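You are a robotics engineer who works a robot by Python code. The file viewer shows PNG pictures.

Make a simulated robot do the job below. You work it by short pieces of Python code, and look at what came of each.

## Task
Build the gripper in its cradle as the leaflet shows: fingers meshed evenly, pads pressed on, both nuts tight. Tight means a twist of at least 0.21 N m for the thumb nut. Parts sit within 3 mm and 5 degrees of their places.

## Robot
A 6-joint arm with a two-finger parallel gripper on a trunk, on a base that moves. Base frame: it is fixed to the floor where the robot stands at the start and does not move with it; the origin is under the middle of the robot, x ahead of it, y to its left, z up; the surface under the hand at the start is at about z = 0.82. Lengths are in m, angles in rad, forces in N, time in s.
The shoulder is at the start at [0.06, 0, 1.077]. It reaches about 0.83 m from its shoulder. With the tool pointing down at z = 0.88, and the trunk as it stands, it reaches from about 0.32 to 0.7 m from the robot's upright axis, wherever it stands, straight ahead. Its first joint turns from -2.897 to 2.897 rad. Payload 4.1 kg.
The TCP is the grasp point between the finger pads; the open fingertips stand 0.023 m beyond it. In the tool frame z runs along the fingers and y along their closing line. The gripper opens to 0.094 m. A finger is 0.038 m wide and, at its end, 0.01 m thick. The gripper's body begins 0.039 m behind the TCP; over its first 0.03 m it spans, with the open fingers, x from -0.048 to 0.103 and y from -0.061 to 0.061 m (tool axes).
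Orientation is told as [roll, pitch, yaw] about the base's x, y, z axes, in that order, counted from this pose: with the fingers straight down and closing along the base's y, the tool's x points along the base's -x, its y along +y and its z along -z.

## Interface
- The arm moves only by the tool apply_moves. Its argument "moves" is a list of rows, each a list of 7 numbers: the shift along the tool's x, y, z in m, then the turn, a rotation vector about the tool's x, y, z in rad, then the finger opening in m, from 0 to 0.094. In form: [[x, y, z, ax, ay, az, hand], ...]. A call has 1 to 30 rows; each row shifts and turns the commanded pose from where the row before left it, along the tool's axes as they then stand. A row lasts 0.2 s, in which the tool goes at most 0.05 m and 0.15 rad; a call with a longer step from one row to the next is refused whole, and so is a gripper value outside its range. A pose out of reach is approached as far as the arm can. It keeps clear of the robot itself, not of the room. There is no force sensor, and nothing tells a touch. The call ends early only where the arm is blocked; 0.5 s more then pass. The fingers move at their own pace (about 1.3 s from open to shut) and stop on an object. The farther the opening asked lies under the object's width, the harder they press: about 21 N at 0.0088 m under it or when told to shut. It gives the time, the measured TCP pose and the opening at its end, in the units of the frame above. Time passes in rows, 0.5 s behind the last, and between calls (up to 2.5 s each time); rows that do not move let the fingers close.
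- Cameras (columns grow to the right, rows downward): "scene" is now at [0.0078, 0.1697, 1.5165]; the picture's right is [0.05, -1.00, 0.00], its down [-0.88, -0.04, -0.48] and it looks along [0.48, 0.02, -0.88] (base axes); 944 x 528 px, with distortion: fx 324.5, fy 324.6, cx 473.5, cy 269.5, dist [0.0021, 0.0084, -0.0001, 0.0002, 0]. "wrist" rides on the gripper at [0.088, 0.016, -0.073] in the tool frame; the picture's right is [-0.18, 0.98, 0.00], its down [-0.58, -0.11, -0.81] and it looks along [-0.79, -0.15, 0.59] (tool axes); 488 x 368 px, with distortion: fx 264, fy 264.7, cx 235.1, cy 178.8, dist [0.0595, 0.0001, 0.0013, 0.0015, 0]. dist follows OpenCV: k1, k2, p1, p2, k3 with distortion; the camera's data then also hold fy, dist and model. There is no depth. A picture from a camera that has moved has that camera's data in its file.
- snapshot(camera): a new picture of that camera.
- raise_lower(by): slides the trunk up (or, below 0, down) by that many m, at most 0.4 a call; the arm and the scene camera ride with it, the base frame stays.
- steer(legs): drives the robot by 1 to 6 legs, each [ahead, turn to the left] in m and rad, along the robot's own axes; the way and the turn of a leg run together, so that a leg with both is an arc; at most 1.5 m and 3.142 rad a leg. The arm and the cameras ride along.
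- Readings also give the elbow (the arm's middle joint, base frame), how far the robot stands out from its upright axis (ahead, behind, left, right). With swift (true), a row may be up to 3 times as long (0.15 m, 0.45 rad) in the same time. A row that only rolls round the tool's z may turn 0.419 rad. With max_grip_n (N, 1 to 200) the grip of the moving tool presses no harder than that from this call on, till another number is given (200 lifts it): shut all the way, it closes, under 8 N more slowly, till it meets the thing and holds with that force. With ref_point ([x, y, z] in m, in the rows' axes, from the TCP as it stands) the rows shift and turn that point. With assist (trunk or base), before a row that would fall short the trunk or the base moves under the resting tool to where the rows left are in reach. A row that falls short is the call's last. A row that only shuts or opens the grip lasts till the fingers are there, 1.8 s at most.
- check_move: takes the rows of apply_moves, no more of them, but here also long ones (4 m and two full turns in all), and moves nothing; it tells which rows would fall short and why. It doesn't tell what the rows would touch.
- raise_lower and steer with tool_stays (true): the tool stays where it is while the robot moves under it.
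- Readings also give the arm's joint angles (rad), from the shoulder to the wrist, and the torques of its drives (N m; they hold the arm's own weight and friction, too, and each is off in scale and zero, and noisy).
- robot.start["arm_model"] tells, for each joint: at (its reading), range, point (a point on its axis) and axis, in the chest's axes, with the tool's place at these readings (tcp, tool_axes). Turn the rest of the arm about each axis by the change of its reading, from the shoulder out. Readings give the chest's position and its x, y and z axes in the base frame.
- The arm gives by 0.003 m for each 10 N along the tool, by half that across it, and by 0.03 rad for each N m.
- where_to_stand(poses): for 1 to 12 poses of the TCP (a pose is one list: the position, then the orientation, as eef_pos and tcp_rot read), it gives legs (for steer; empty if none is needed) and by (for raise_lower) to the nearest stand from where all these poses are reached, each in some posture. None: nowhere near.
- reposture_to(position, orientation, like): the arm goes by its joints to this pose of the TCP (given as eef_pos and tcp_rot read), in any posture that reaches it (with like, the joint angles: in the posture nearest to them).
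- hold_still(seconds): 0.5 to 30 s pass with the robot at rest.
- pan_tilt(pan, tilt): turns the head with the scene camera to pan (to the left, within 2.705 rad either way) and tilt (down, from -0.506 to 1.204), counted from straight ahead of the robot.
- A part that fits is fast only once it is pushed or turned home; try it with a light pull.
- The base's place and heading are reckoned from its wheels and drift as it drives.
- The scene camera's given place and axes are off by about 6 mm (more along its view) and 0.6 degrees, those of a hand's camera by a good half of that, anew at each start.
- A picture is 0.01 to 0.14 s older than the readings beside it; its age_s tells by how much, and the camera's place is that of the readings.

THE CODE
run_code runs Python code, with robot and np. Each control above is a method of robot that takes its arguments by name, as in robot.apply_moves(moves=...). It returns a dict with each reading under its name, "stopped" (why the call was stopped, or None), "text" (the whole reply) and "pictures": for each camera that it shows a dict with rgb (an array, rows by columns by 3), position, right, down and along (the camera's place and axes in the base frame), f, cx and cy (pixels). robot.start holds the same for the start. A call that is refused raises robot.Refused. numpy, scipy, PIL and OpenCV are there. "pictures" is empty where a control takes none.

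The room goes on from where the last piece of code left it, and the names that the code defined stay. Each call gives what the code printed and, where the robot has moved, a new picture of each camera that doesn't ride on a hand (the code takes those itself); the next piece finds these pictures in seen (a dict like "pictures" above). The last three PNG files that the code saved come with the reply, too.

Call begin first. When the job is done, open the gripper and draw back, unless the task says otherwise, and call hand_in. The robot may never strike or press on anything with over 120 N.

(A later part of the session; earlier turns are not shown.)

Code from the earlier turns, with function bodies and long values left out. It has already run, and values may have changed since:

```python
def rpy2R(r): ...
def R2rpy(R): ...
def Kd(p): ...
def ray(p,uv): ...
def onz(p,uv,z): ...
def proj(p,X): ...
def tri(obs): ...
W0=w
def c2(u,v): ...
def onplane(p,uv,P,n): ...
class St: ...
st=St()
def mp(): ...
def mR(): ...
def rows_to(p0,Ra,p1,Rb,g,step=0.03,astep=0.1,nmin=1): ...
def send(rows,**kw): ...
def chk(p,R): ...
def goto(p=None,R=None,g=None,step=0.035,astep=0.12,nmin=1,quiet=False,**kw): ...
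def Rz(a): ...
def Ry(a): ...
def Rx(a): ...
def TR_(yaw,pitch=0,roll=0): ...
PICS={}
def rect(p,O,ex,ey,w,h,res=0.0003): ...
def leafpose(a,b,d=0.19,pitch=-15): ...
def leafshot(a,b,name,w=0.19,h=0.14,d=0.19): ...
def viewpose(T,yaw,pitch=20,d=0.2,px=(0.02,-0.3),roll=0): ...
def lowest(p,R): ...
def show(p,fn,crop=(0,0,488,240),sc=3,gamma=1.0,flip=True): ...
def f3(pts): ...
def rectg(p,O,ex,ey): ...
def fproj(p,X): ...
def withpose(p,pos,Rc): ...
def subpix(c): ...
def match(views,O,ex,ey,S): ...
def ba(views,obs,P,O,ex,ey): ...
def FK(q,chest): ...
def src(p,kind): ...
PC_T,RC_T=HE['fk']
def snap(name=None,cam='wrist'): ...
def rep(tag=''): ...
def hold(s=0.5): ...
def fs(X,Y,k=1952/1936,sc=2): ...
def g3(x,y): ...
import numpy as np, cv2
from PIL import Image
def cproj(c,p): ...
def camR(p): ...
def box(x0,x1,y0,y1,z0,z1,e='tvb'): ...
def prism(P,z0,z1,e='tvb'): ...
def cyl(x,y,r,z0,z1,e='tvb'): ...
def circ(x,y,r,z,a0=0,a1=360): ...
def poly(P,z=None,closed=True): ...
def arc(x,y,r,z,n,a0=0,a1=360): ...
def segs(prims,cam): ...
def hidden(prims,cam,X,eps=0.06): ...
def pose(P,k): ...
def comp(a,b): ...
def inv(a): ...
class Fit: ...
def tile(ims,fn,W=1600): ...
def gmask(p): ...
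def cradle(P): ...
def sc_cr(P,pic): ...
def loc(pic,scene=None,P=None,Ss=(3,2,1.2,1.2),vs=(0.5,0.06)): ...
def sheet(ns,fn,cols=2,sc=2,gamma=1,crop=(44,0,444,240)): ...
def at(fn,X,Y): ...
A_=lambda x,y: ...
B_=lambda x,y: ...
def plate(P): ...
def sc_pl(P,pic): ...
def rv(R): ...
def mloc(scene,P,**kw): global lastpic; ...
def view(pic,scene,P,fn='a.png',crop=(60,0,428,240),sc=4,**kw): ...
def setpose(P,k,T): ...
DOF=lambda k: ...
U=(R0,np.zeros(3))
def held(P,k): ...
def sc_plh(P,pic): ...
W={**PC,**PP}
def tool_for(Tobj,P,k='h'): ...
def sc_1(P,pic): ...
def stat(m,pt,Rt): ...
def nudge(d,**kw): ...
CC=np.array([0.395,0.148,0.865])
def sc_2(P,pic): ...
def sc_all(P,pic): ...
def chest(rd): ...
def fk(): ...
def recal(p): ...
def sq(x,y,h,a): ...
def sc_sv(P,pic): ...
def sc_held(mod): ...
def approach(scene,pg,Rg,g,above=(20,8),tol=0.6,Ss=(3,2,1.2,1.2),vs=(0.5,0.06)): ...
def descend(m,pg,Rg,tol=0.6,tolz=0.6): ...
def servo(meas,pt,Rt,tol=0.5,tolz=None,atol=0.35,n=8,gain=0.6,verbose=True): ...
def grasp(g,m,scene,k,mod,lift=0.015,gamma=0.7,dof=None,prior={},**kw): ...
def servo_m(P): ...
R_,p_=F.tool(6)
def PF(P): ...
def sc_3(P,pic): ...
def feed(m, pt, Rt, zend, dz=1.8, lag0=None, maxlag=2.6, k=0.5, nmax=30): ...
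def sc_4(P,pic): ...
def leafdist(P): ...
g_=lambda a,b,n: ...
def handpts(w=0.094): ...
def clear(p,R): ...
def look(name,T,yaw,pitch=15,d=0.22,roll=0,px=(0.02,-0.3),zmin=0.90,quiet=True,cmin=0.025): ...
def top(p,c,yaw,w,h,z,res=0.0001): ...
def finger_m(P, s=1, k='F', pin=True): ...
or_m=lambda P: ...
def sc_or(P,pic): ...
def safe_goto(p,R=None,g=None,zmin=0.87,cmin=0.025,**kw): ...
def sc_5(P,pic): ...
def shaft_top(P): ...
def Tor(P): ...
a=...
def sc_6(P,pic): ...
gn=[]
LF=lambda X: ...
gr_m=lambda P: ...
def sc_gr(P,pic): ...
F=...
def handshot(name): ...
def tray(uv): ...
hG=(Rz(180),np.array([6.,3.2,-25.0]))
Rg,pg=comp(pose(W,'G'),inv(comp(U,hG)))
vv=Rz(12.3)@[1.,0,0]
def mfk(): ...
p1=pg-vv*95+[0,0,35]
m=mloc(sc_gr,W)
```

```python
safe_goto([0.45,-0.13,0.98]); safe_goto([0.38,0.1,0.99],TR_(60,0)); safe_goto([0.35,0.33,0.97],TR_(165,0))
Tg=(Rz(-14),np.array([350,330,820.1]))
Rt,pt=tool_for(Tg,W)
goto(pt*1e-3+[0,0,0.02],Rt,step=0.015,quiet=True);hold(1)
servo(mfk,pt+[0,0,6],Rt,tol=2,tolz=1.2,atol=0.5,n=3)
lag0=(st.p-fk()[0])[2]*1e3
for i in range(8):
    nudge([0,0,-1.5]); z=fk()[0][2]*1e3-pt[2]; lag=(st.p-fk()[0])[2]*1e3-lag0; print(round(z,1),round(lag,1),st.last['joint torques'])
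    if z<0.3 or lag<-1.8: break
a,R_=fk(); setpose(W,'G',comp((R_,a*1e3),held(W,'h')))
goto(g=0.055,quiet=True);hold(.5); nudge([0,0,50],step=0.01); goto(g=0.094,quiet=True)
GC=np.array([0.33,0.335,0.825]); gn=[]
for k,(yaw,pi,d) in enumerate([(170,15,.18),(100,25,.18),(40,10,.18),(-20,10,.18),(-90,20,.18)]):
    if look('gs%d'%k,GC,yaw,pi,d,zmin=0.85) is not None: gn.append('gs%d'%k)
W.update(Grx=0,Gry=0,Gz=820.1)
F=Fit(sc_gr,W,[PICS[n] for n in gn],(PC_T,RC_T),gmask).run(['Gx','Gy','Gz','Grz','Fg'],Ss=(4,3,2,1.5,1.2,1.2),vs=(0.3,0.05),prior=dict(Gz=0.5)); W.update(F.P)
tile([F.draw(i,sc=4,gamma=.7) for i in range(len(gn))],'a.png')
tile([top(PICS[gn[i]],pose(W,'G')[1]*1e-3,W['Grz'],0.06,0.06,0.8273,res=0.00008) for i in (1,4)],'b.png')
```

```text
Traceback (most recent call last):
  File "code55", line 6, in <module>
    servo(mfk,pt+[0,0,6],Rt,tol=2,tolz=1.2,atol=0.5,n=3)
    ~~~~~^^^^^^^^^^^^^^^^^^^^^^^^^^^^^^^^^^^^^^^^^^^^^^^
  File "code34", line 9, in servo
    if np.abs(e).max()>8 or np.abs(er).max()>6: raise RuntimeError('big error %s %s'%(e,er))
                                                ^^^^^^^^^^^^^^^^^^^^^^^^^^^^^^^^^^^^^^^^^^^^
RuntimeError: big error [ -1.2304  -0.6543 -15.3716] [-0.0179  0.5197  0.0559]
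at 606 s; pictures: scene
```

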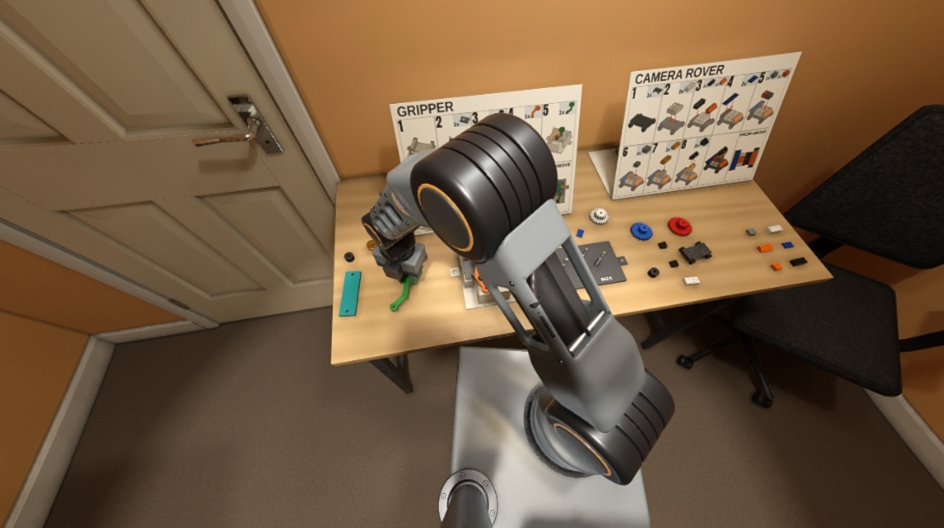

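```python
nudge([0,0,-14],step=0.005)
servo(mfk,pt+[0,0,6],Rt,tol=2,tolz=1.2,atol=0.5,n=3)
lag0=(st.p-fk()[0])[2]*1e3
for i in range(8):
    nudge([0,0,-1.5]); z=fk()[0][2]*1e3-pt[2]; lag=(st.p-fk()[0])[2]*1e3-lag0; print(round(z,1),round(lag,1),st.last['joint torques'])
    if z<0.3 or lag<-1.8: break
a,R_=fk(); setpose(W,'G',comp((R_,a*1e3),held(W,'h')))
goto(g=0.055,quiet=True);hold(.5); nudge([0,0,50],step=0.01); goto(g=0.094,quiet=True)
GC=np.array([0.33,0.335,0.825]); gn=[]
for k,(yaw,pi,d) in enumerate([(170,15,.18),(100,25,.18),(40,10,.18),(-20,10,.18),(-90,20,.18)]):
    if look('gs%d'%k,GC,yaw,pi,d,zmin=0.85) is not None: gn.append('gs%d'%k)
W.update(Grx=0,Gry=0,Gz=820.1)
F=Fit(sc_gr,W,[PICS[n] for n in gn],(PC_T,RC_T),gmask).run(['Gx','Gy','Gz','Grz','Fg'],Ss=(4,3,2,1.5,1.2,1.2),vs=(0.3,0.05),prior=dict(Gz=0.5)); W.update(F.P)
tile([F.draw(i,sc=4,gamma=.7) for i in range(len(gn))],'a.png')
tile([top(PICS[gn[i]],pose(W,'G')[1]*1e-3,W['Grz'],0.06,0.06,0.8273,res=0.00008) for i in (1,4)],'b.png')
```

```text
servo 1 err [-1.29 -0.43 -0.2 ] [ 0.02 -0.2   0.25] cmd-true [-1.8 -0.6 -0.2]
5.3 -0.6 [0.01, -16.83, 0.25, -4.69, 0.0, 0.04, 0.09]
3.5 -0.3 [0.12, -16.3, 0.39, -4.99, 0.0, -0.04, 0.08]
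2.4 -0.7 [0.1, -16.58, 0.42, -4.9, 0.0, -0.02, 0.04]
0.8 -0.6 [0.13, -16.27, 0.48, -5.04, -0.01, -0.03, 0.06]
0.8 -2.1 [0.26, -15.49, 0.38, -4.5, 0.03, 0.01, 0.04]
n [218, 217, 244, 183, 236] med|r| [0.22, 0.26, 0.21, 0.2, 0.24]
Gx 351.46(0.15)  Gy 330.97(0.15)  Gz 820.24(0.19)  Grz -14.54(0.06)  Fg 3.00(0.08)
at 635 s; pictures: scene, a.png, b.png
```

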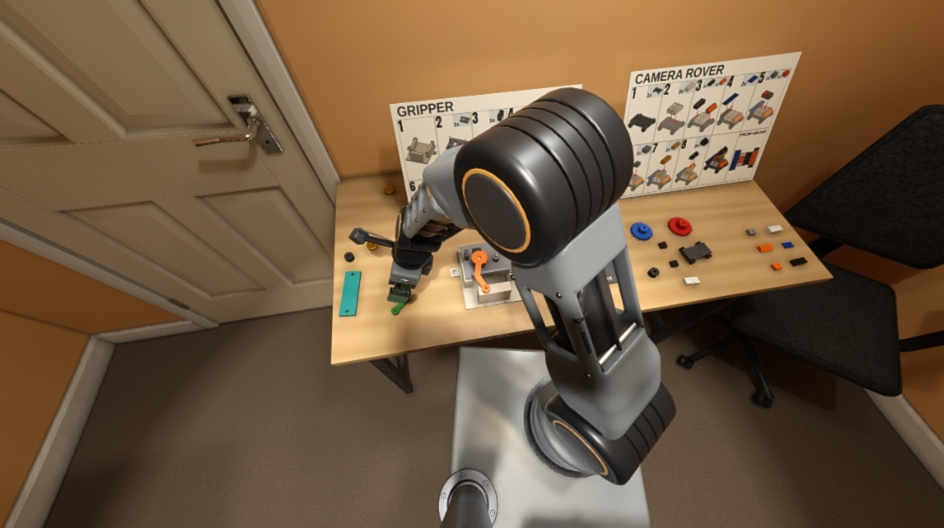

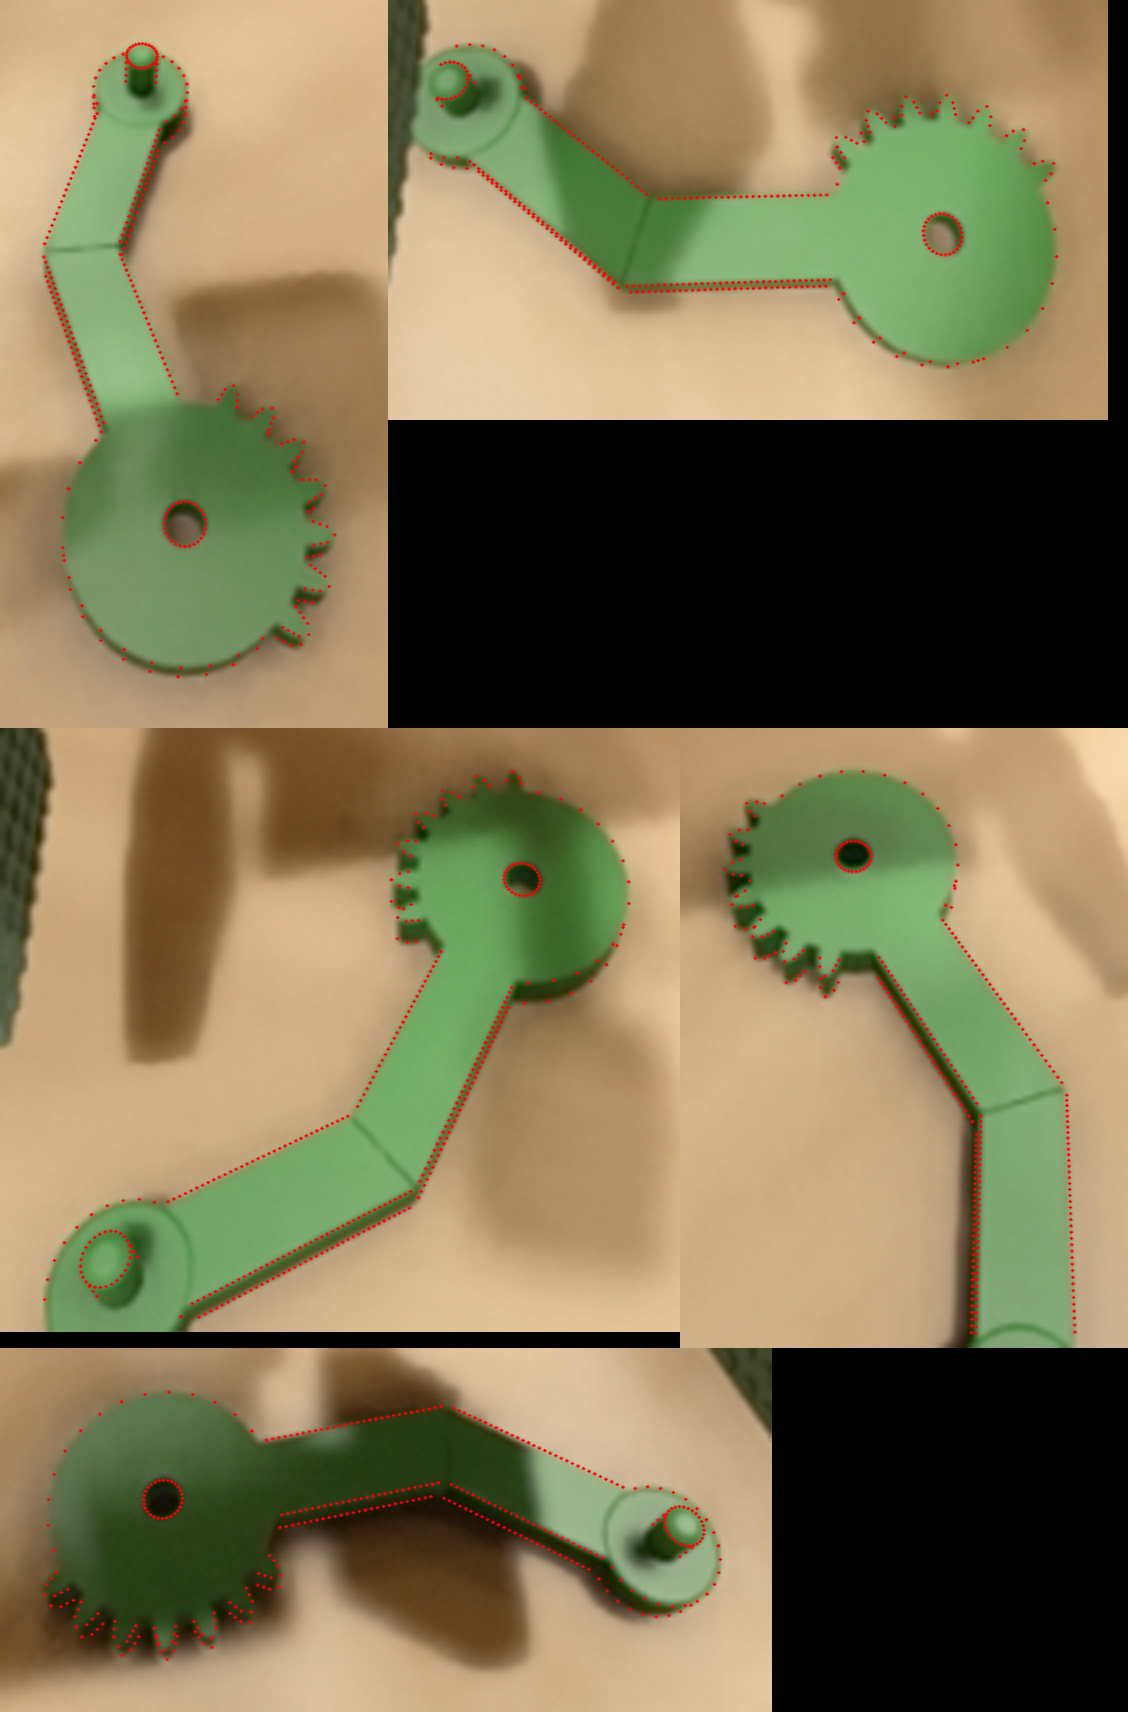

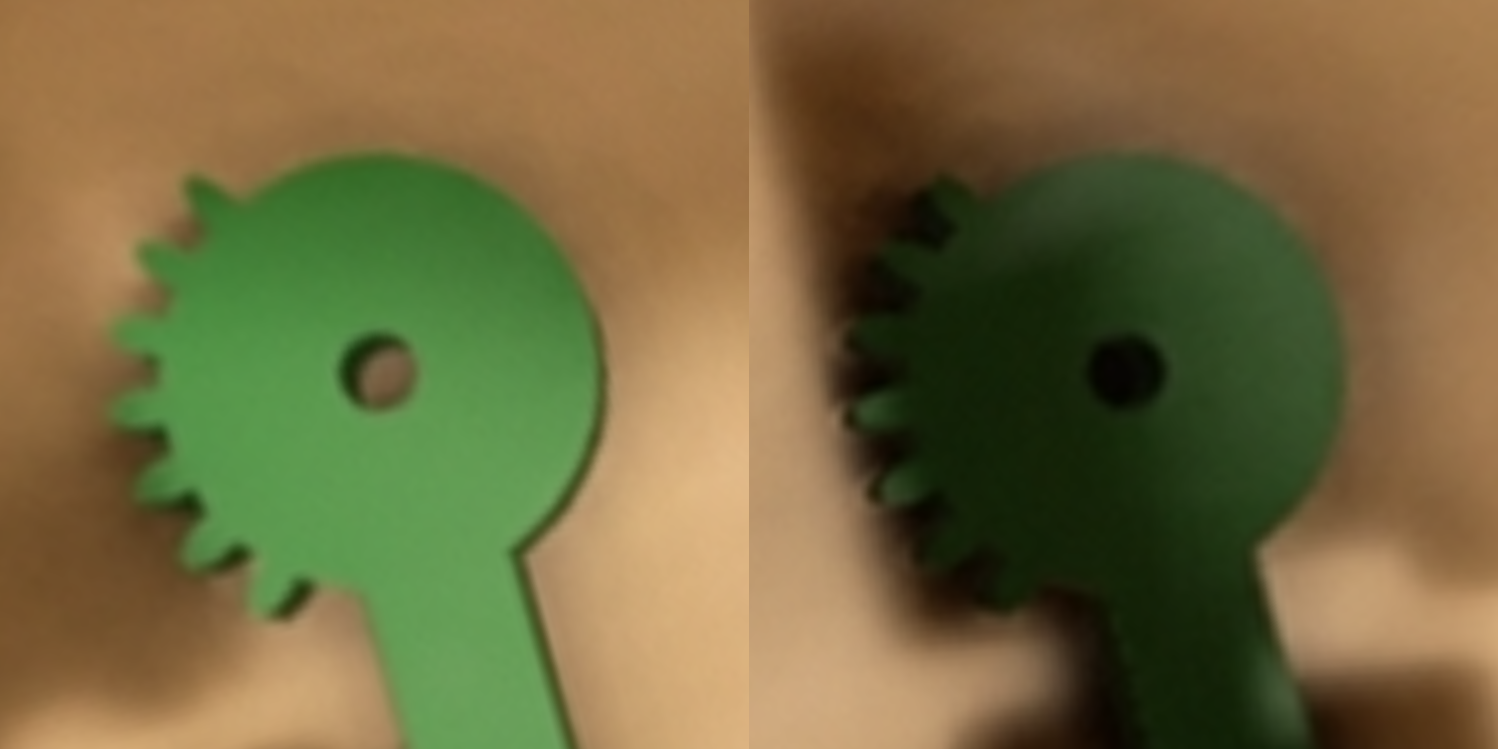

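```python
hG=(np.eye(3),np.array([11.5,-1.8,-26.4]))
Rg,pg=comp(pose(W,'G'),inv(comp(U,hG)))
safe_goto(pg*1e-3+[0,0,0.06],Rg,g=0.05,zmin=0.85)
m=approach(sc_gr,pg,Rg,0.05,above=(22,10),tol=0.7)
nudge([0,0,-5],step=0.003)
descend(m,pg,Rg,tol=0.6,tolz=0.4)
grasp(0.022,m,sc_gr,'G',gr_m,prior=dict(hrx=0.7,hry=1,hz=0.3),gamma=0.55)
```

```text
servo 1 err [ 0.46 -0.31  0.39] [-0.11  0.    0.38] cmd-true [-2.5 -0.6  0.5]
 servo 1 err [-0.39 -0.69 -0.3 ] [-0.15  0.04  0.28] cmd-true [-3.1 -0.6 -0.5]
 servo 6 err [-0.34 -0.75  0.1 ] [-0.11 -0.   -0.24] cmd-true [-3.1 -1.7 -0.8]
gripped fk [0.3411 0.3363 0.847 ] err [3.1 1.7 1.3] rot [ 0.11 -0.35 -0.41] w 0.038 q [-0.874, 0.703, 0.0, 1.885, 0.002, 0.552, 1.124] tq [0.17, -15.92, 0.43, -4.94, 0.0, -0.03, 0.09]
before [np.float64(11.37), np.float64(-2.71), np.float64(-26.3), np.float64(-0.11), np.float64(-0.03), np.float64(-0.23)]
n [227] med|r| [0.26]
hx 11.69(0.20)  hy -1.78(0.12)  hz -26.40(0.19)  hrx 0.37(0.38)  hry -0.84(0.32)  hrz 0.94(0.17)
at 657 s; pictures: scene, a.png
```

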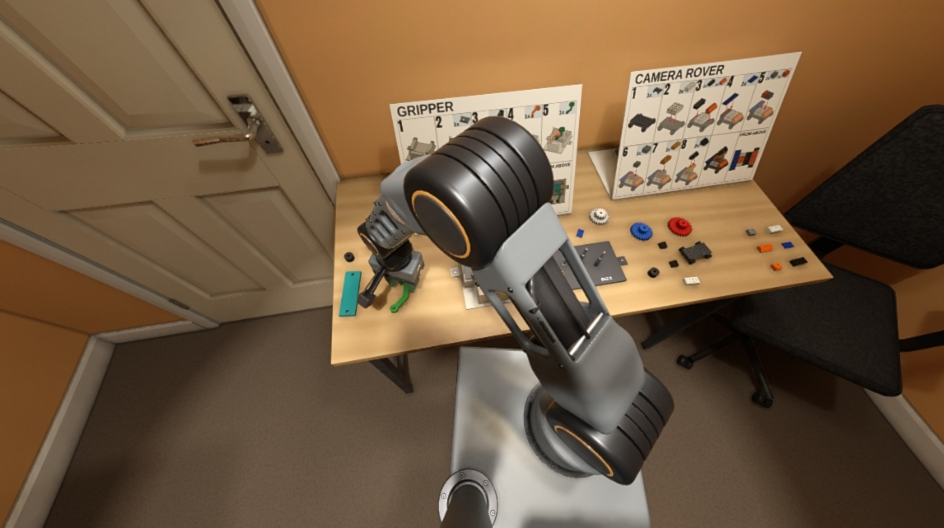

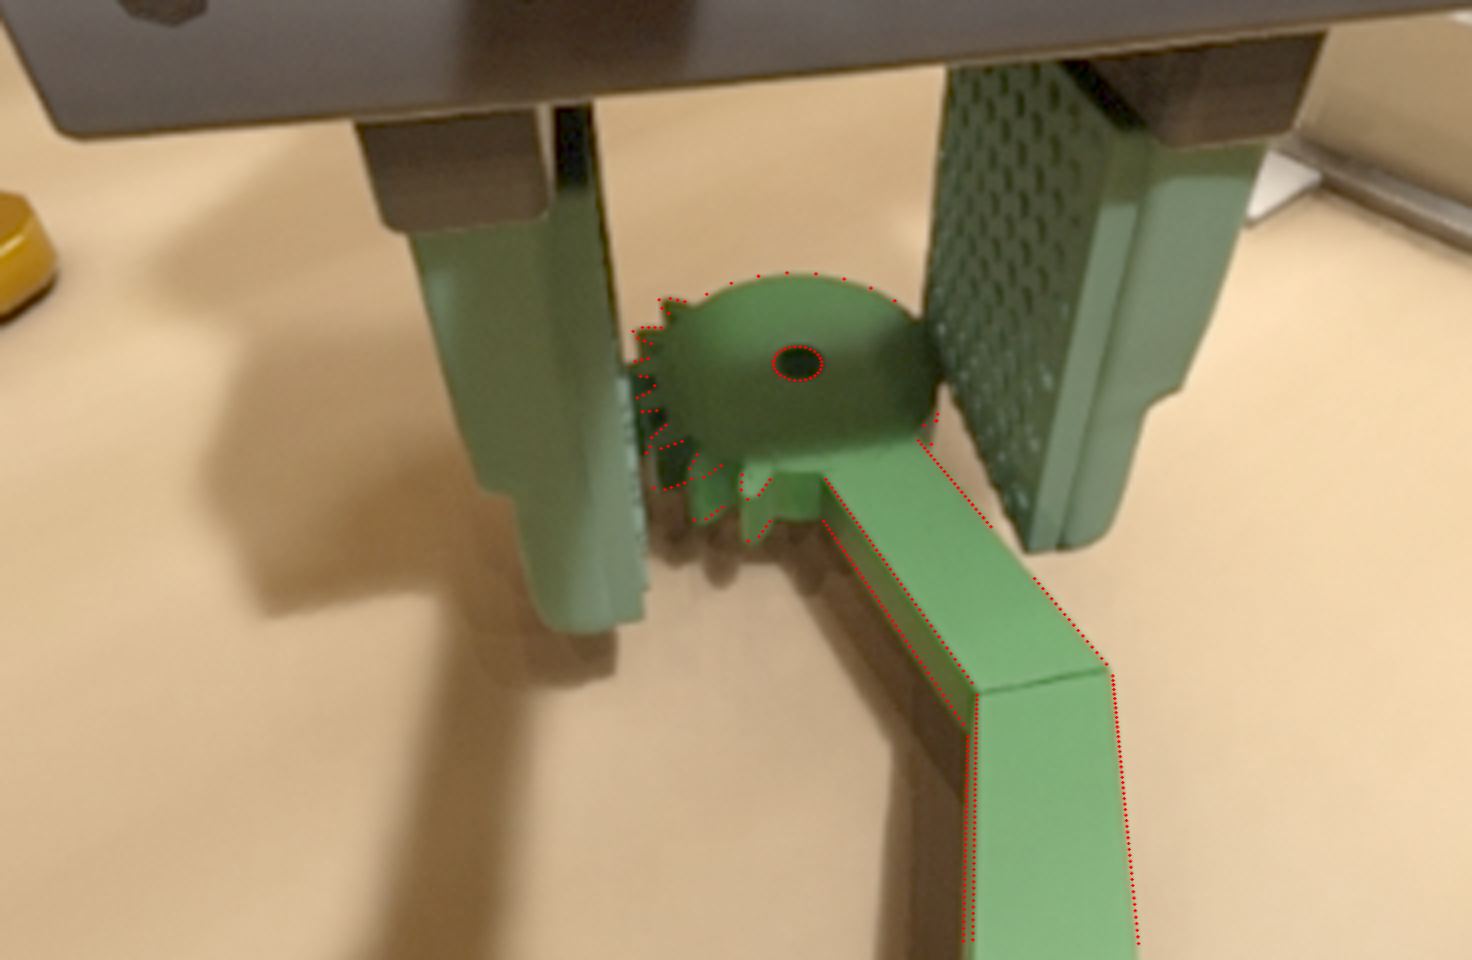

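```python
def sc_7(P,pic): return sc_6(P,pic)+[(held(P,'h'),gr_m(P),'t')]
def Tgr(P): return comp(PF(P),(Rz(0.8),np.array([P['vx'],P['vy'],28.3])))
Rt,pt=tool_for(Tgr(W),W); print(pt,np.degrees(R2rpy(Rt)))
goto([st.p[0],st.p[1],0.97],step=0.015,quiet=True)
safe_goto([pt[0]*1e-3,pt[1]*1e-3,0.97],Rt,step=0.02)
goto(pt*1e-3+[0,0,0.028],Rt,step=0.01,quiet=True);hold(1)
pic=snap('g30')
hp=dict(hrx=0.5,hry=0.7,hz=0.2)
F=Fit(sc_7,W,[pic],(PC_T,RC_T),gmask).run(DOF('h'),Ss=(3,2,1.2,1.2),prior=hp); print(F.d); W.update(F.P)
Rt,pt=tool_for(Tgr(W),W)
m=mloc(sc_7,W,vs=(0.4,0.05))
servo(m,pt+[0,0,25],Rt,tol=0.7,tolz=1.5,atol=0.35,n=5)
for a in (18,11,5):
    nudge([0,0,-6.5],step=0.004); servo(m,pt+[0,0,a],Rt,tol=0.7,tolz=1.5,atol=0.35,n=5)
F=Fit(sc_7,W,[lastpic],(PC_T,RC_T),gmask).run(DOF('h')+['Ox','Oy','Orz'],Ss=(3,2,1.2,1.2),prior=hp); print(F.d)
view(lastpic,sc_7,W,gamma=0.6)
```

```text
[388.2367 128.0806 911.3787] [-0.4198  0.8429 12.8191]
n [848] med|r| [0.22]
hx 11.78(0.20)  hy -1.89(0.13)  hz -26.46(0.16)  hrx 0.53(0.33)  hry -1.08(0.34)  hrz 0.94(0.18)
[array([ 0.1444, -0.1136, -0.026 , -0.0303, -0.0019, -0.0589])]
 servo 1 err [-0.48  0.32 -0.05] [-0.27  0.2  -0.04] cmd-true [-0.6 -1.3  0. ]
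 servo 2 err [ 0.13  0.15 -0.77] [ 0.22  0.26 -0.02] cmd-true [-0.3 -1.  -1.5]
 servo 1 err [-0.02 -0.15 -0.35] [ 0.24  0.18 -0.02] cmd-true [-0.4 -1.4 -1.5]
 servo 1 err [-0.33 -0.19  0.69] [-0.27 -0.25 -0.04] cmd-true [-0.7 -1.  -1. ]
n [965] med|r| [0.23]
hx 11.80(0.19)  hy -1.76(0.13)  hz -26.46(0.16)  hrx 0.72(0.33)  hry -1.04(0.31)  hrz 1.03(0.19)  Ox -6.31(0.15)  Oy 19.34(0.12)  Orz 0.21(0.19)
[array([-0.0842, -0.0739, -0.2938,  0.0143, -0.0087, -0.0418])]
at 672 s; pictures: scene, a.png
```

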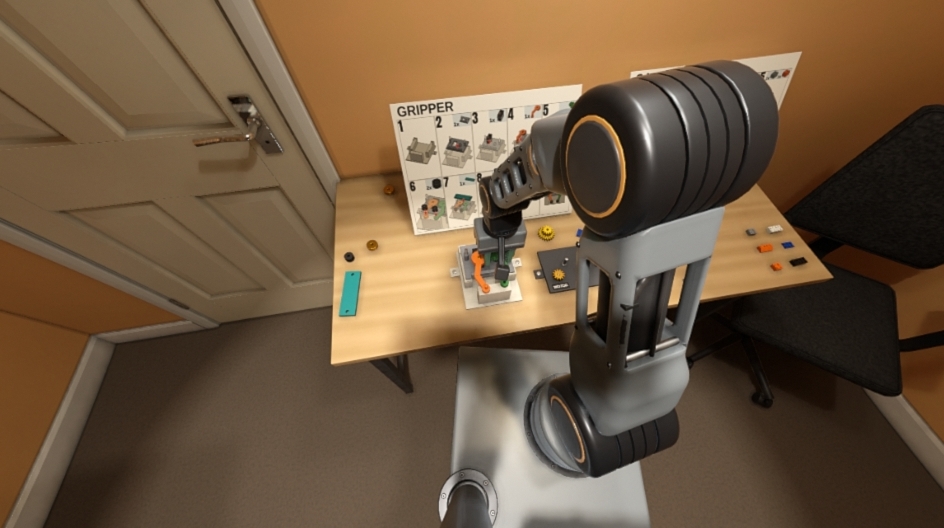

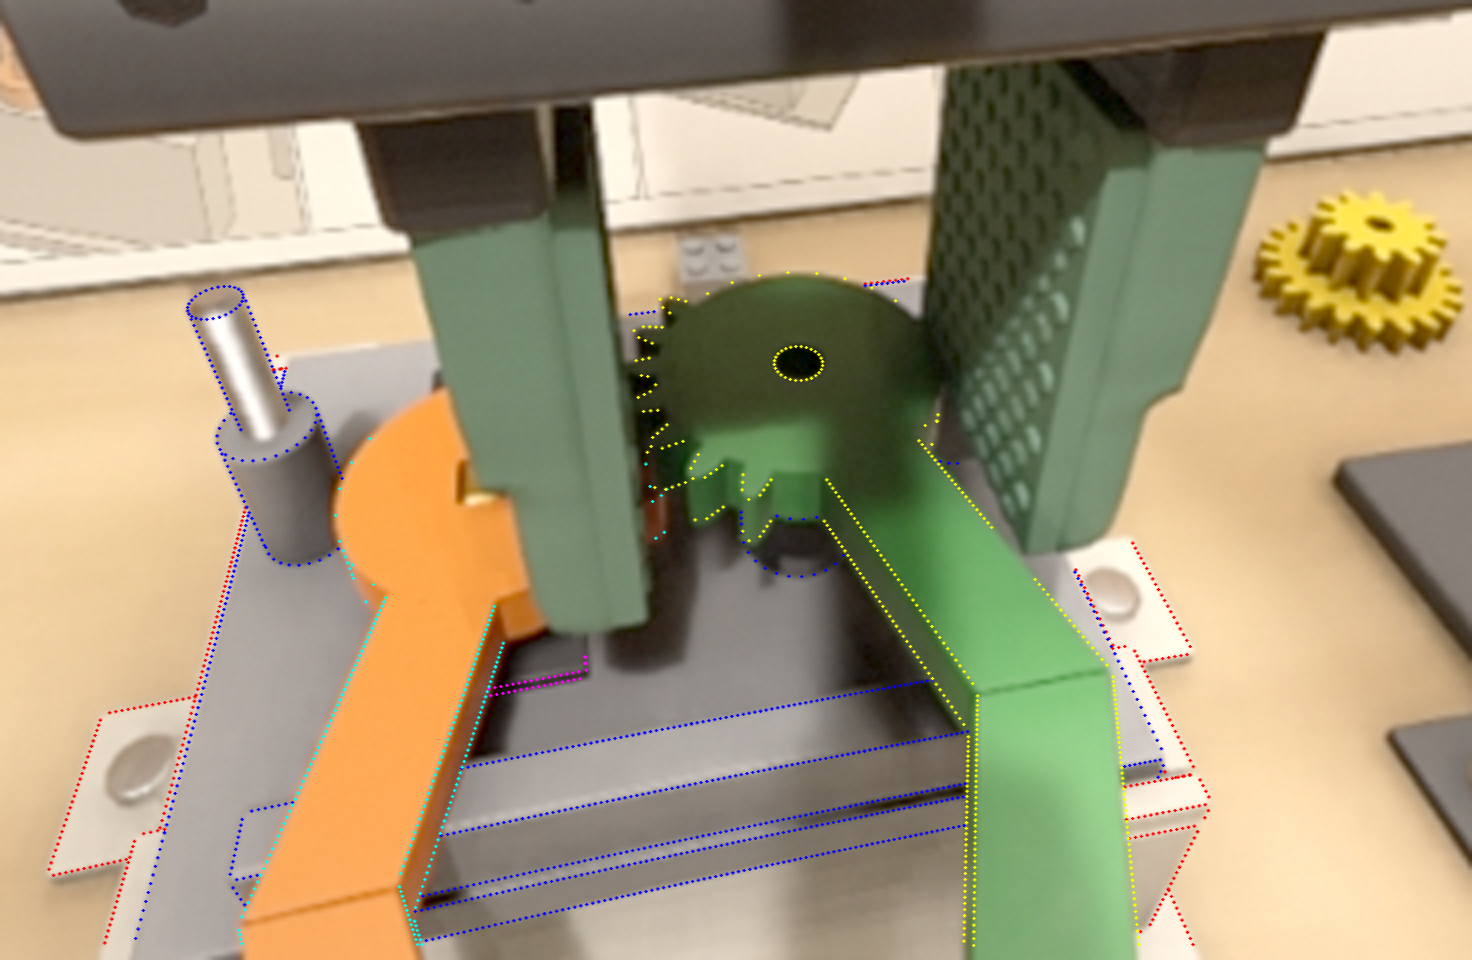

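```python
Rt=Rz(0.2)@Rt
def Tgr(P): return comp(PF(P),(Rz(1.0),np.array([P['vx'],P['vy'],28.3])))
Rt,pt=tool_for(Tgr(W),W)
ok=servo(m,pt+[0,0,1.6],Rt,tol=0.3,tolz=0.8,atol=0.35,n=20)
stat(m,pt,Rt)
if ok: print(feed(m,pt,Rt,-4.6,dz=1.2,lag0=-1.1,maxlag=1.9))
F=Fit(sc_7,W,[lastpic],(PC_T,RC_T),gmask).run(DOF('h'),Ss=(3,2,1.2,1.2),prior=dict(hrx=2,hry=3,hz=0.5))
Image.fromarray(F.draw(0,crop=(60,0,428,240),gamma=0.6)).save('a.png')
```

```text
servo 8 err [ 0.06  0.14 -0.42] [0.25 0.28 0.24] cmd-true [ 0.1 -1.3 -1.5]
at [-0.08 -0.12  2.01] [-0.3  -0.21 -0.24] cmd-true [-0.2 -1.2 -1.5] [0.12, -11.78, 0.26, -4.86, 0.03, 0.02, 0.06] 0.038
at [-0.06 -0.04  0.83] [-0.31 -0.17 -0.24] cmd-true [-0.2 -1.3 -1.5] [0.12, -12.02, 0.19, -4.94, 0.04, -0.01, 0.05] 0.038
at [-0.1   0.02 -0.31] [-0.3  -0.22 -0.23] cmd-true [-0.2 -1.4 -1.5] [0.19, -12.12, 0.31, -4.86, 0.02, 0.0, 0.06] 0.038
at [ 0.63  0.18 -2.32] [-0.19  0.22 -0.23] cmd-true [-0.9 -1.6 -0.7] [0.14, -12.35, 0.3, -4.76, -0.01, -0.03, 0.06] 0.038
at [ 0.27 -0.34 -2.93] [-0.01  0.06 -0.09] cmd-true [-0.8 -1.  -1.3] [0.99, -11.29, 0.4, -4.11, -0.26, 0.31, 0.13] 0.038
at [ 0.24  0.33 -3.9 ] [-0.11 -0.07 -0.26] cmd-true [-0.9 -1.5 -1.5] [-0.4, -11.0, 0.27, -3.56, 0.19, 0.41, 0.05] 0.038
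at [ 0.05  0.12 -3.97] [ 0.08 -0.25 -0.23] cmd-true [-0.9 -1.5 -2.5] [0.17, -10.42, 0.51, -2.8, -0.01, 0.63, 0.02] 0.038
at [ 0.03  0.06 -3.93] [ 0.08 -0.25 -0.24] cmd-true [-0.9 -1.4 -3.5] [0.37, -10.25, 0.35, -2.77, -0.06, 0.65, 0.06] 0.038
contact, lag -2.4
(False, array([ 0.0341,  0.0616, -3.933 ]))
n [1004] med|r| [0.31]
hx 11.74(0.25)  hy -1.79(0.14)  hz -26.41(0.24)  hrx 0.88(0.44)  hry -1.13(0.36)  hrz 0.86(0.19)
at 687 s; pictures: scene, a.png
```

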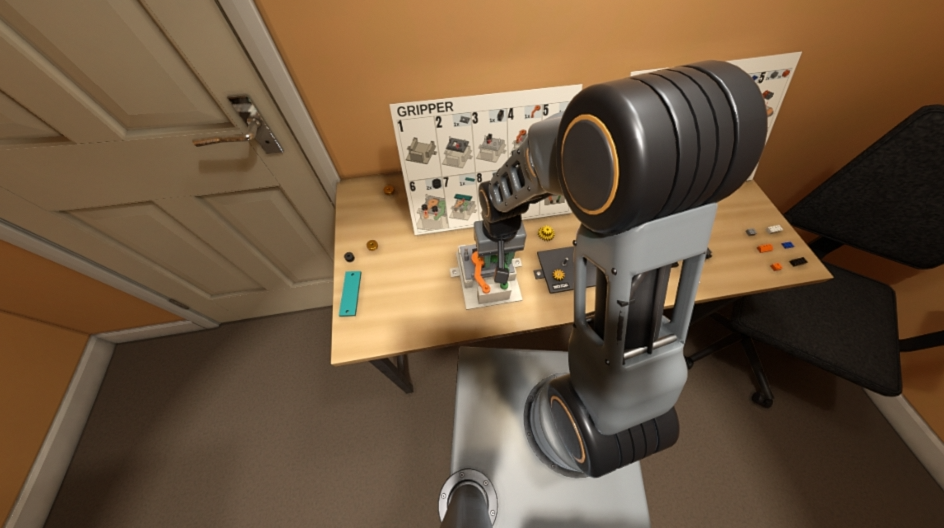

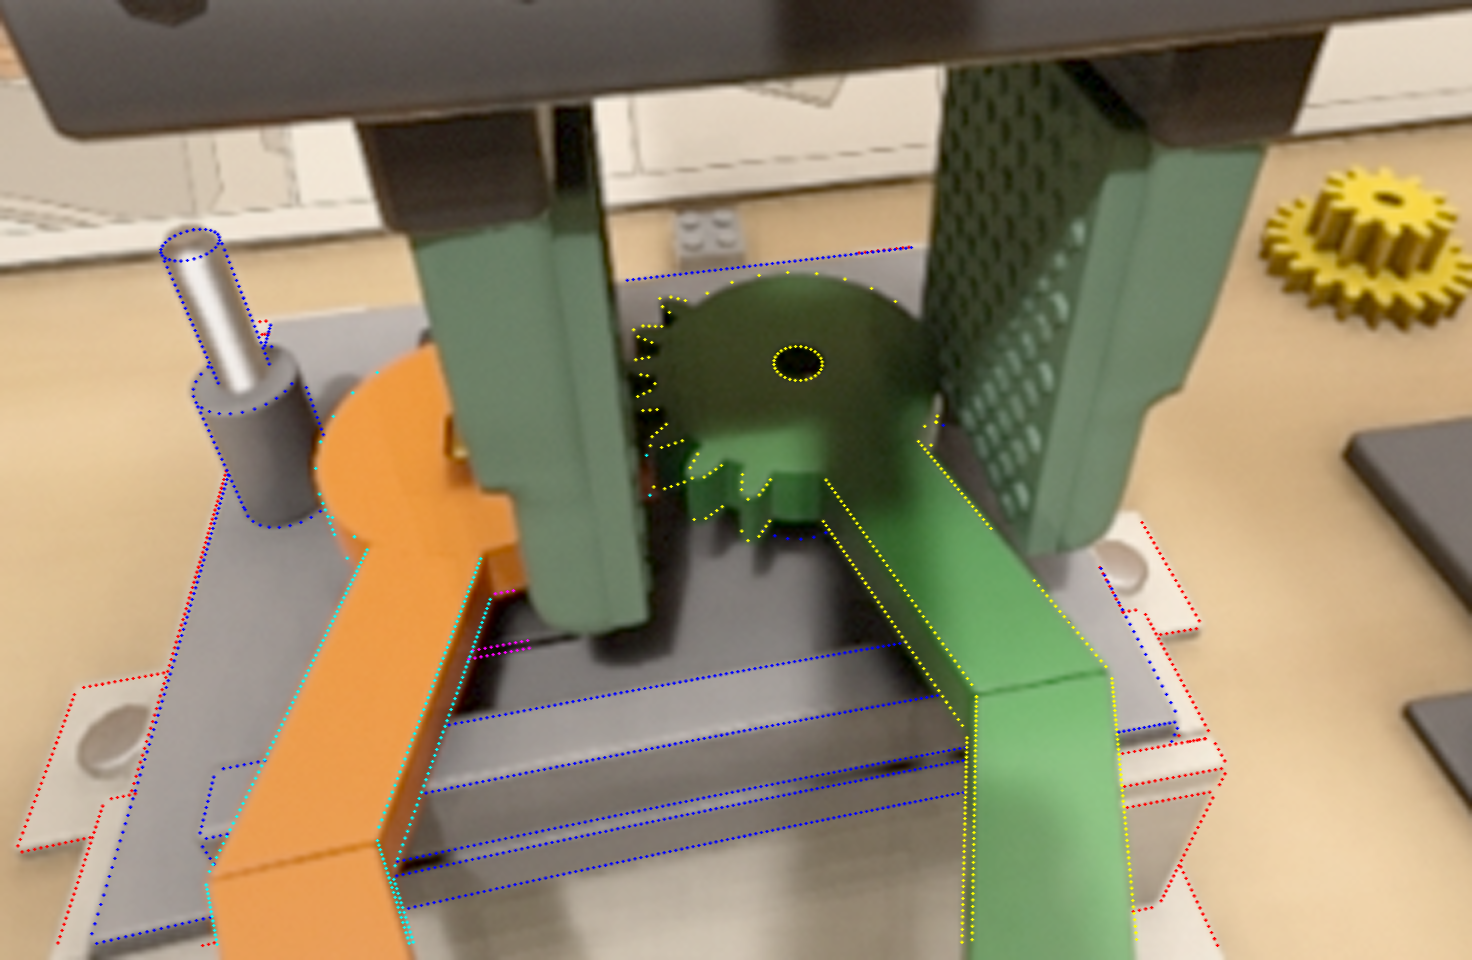

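```python
nudge([0,0,2.6]);stat(m,pt,Rt)
goto(g=0.045,quiet=True);hold(1)
nudge([0,0,10],step=0.003); nudge([-2,0,50],step=0.01); goto(g=0.094,quiet=True)
en=[]
for k,(yaw,pi,d) in enumerate([(20,25,.19),(-50,5,.2),(80,5,.2),(170,25,.19)]):
    if look('e%d'%k,CC+[-0.025,-0.005,0.012],yaw,pi,d,zmin=0.915) is not None: en.append('e%d'%k)
setpose(W,'G',(Rz(0.8),np.array([W['vx'],W['vy'],20.5])))
def sc_8(P,pic): return sc_6(P,pic)+[(comp(PF(P),pose(P,'G')),gr_m(P),'w')]
F=Fit(sc_8,W,[PICS[n] for n in en],(PC_T,RC_T),gmask).run(['Px','Py','Prz']+DOF('O')+DOF('G'),Ss=(5,4,3,2,1.2,1.2),vs=(0.3,0.05)); W.update(F.P)
tile([F.draw(i,sc=4,gamma=.7,crop=(140,10,340,190),dots=i in(1,2)) for i in range(len(en))],'a.png')
```

```text
at [-0.08  0.09 -2.67] [-0.16  0.09 -0.23] cmd-true [-0.8 -1.4 -2.2] [-0.26, -11.47, 0.19, -4.13, 0.17, 0.35, 0.02] 0.038
n [1163, 1159, 1261, 1058] med|r| [0.23, 0.22, 0.21, 0.25]
Px -0.46(0.04)  Py -0.41(0.04)  Prz 0.05(0.04)  Ox -5.91(0.06)  Oy 19.62(0.07)  Oz 20.72(0.13)  Orx 0.17(0.32)  Ory 0.02(0.14)  Orz 0.28(0.07)  Gx -5.52(0.06)  Gy -19.62(0.07)  Gz 20.47(0.15)  Grx -0.02(0.34)  Gry 0.12(0.16)  Grz 1.39(0.08)
at 712 s; pictures: scene, a.png
```

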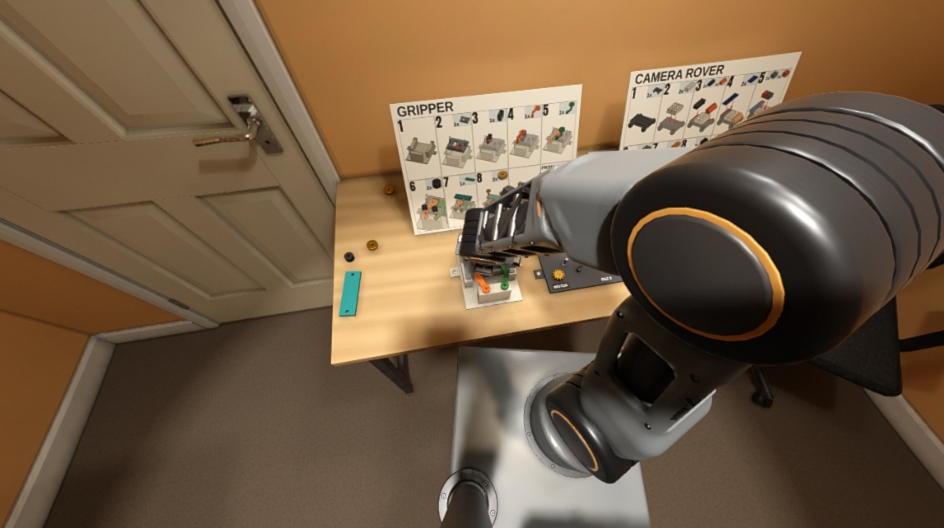

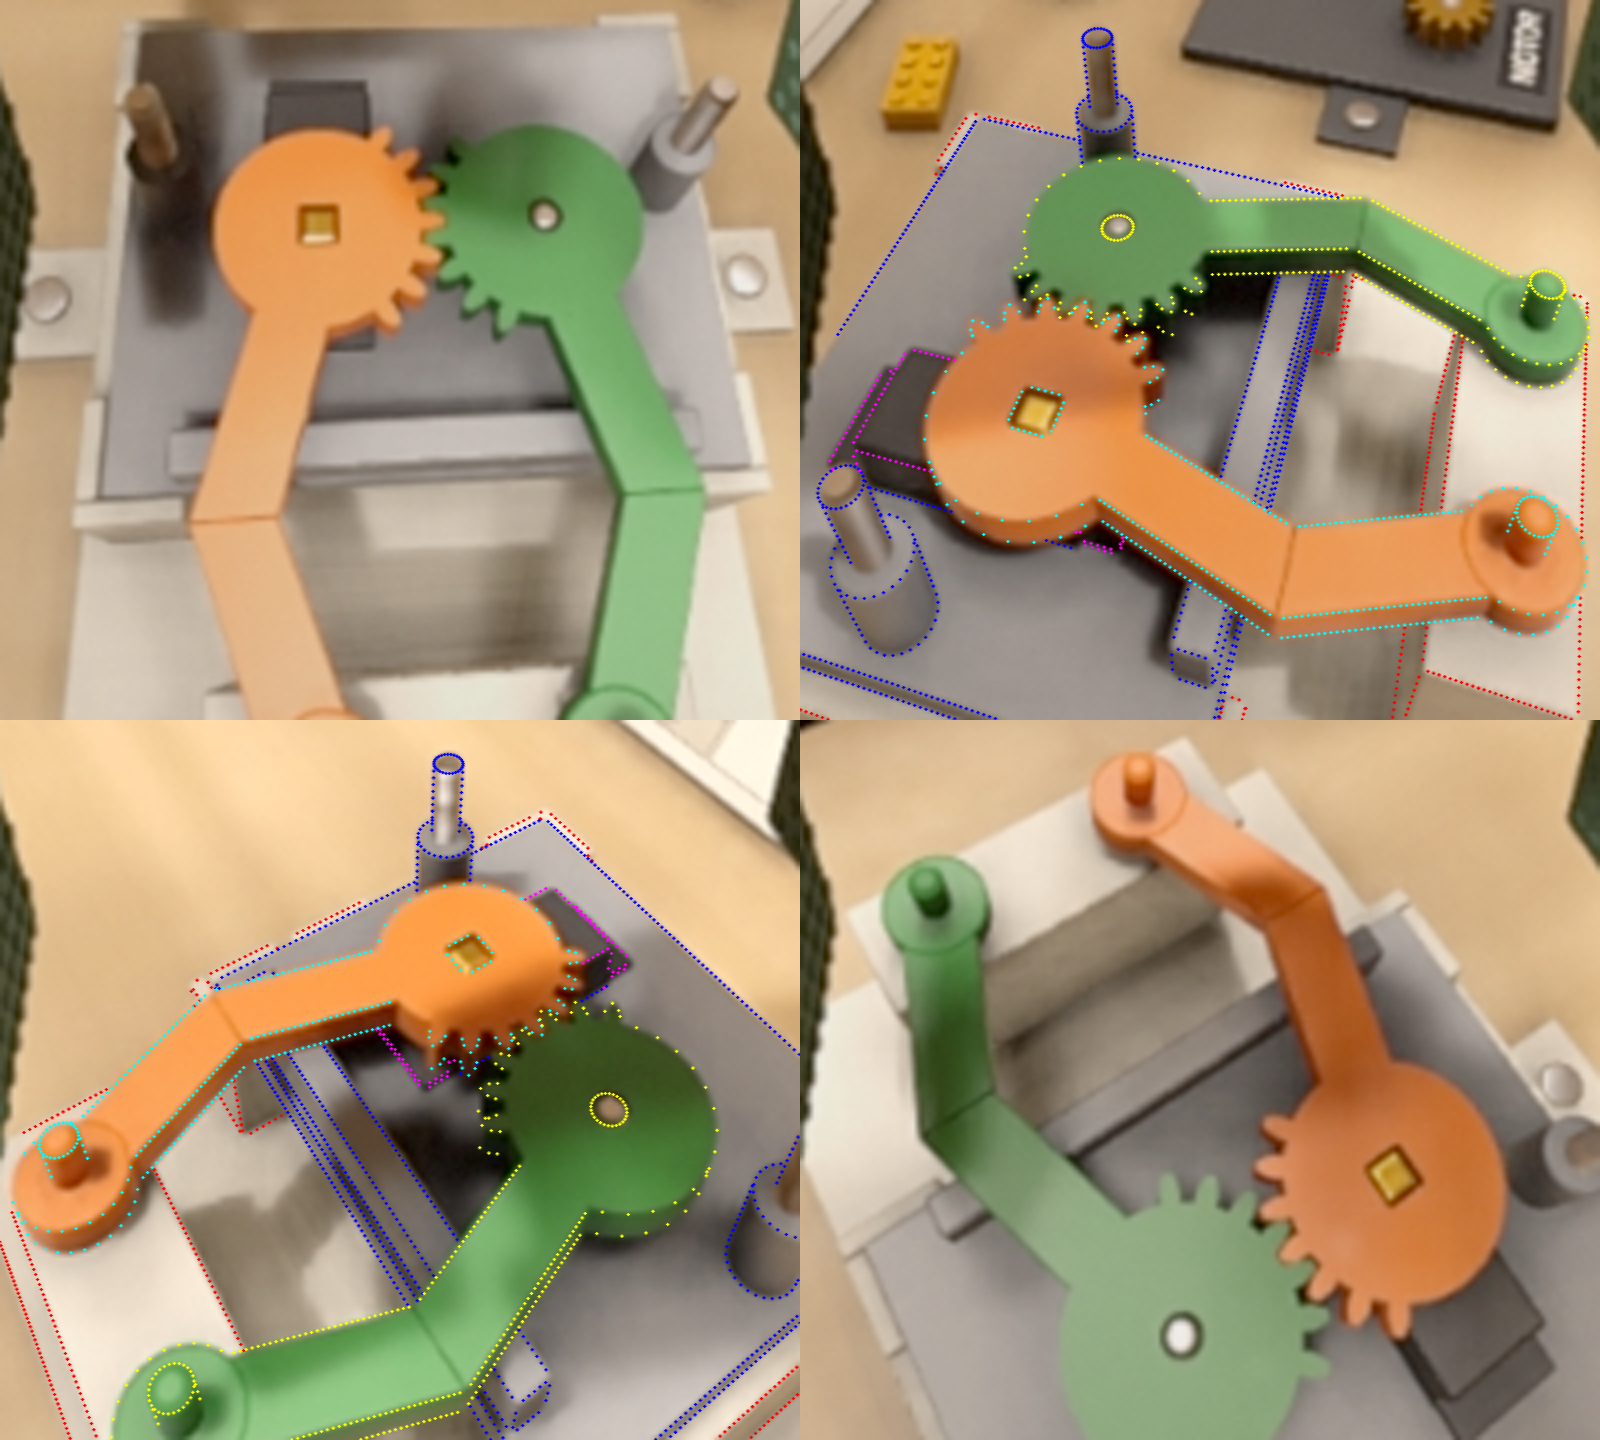

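```python
safe_goto([0.38,0.2,0.98],TR_(100,0)); safe_goto([0.38,0.42,0.94],TR_(100,0))
PD=np.array([0.411,0.487,0.828]); dn=[]
for k,(yaw,pi,d) in enumerate([(130,10,.17),(70,15,.17),(10,0,.17),(-50,0,.17)]):
    if look('pd%d'%k,PD,yaw,pi,d,zmin=0.855) is not None: dn.append('pd%d'%k)
sheet(dn,'a.png',cols=2,sc=6,gamma=0.55,crop=(175,45,305,155))
```

```text
at 731 s; pictures: scene, a.png
```

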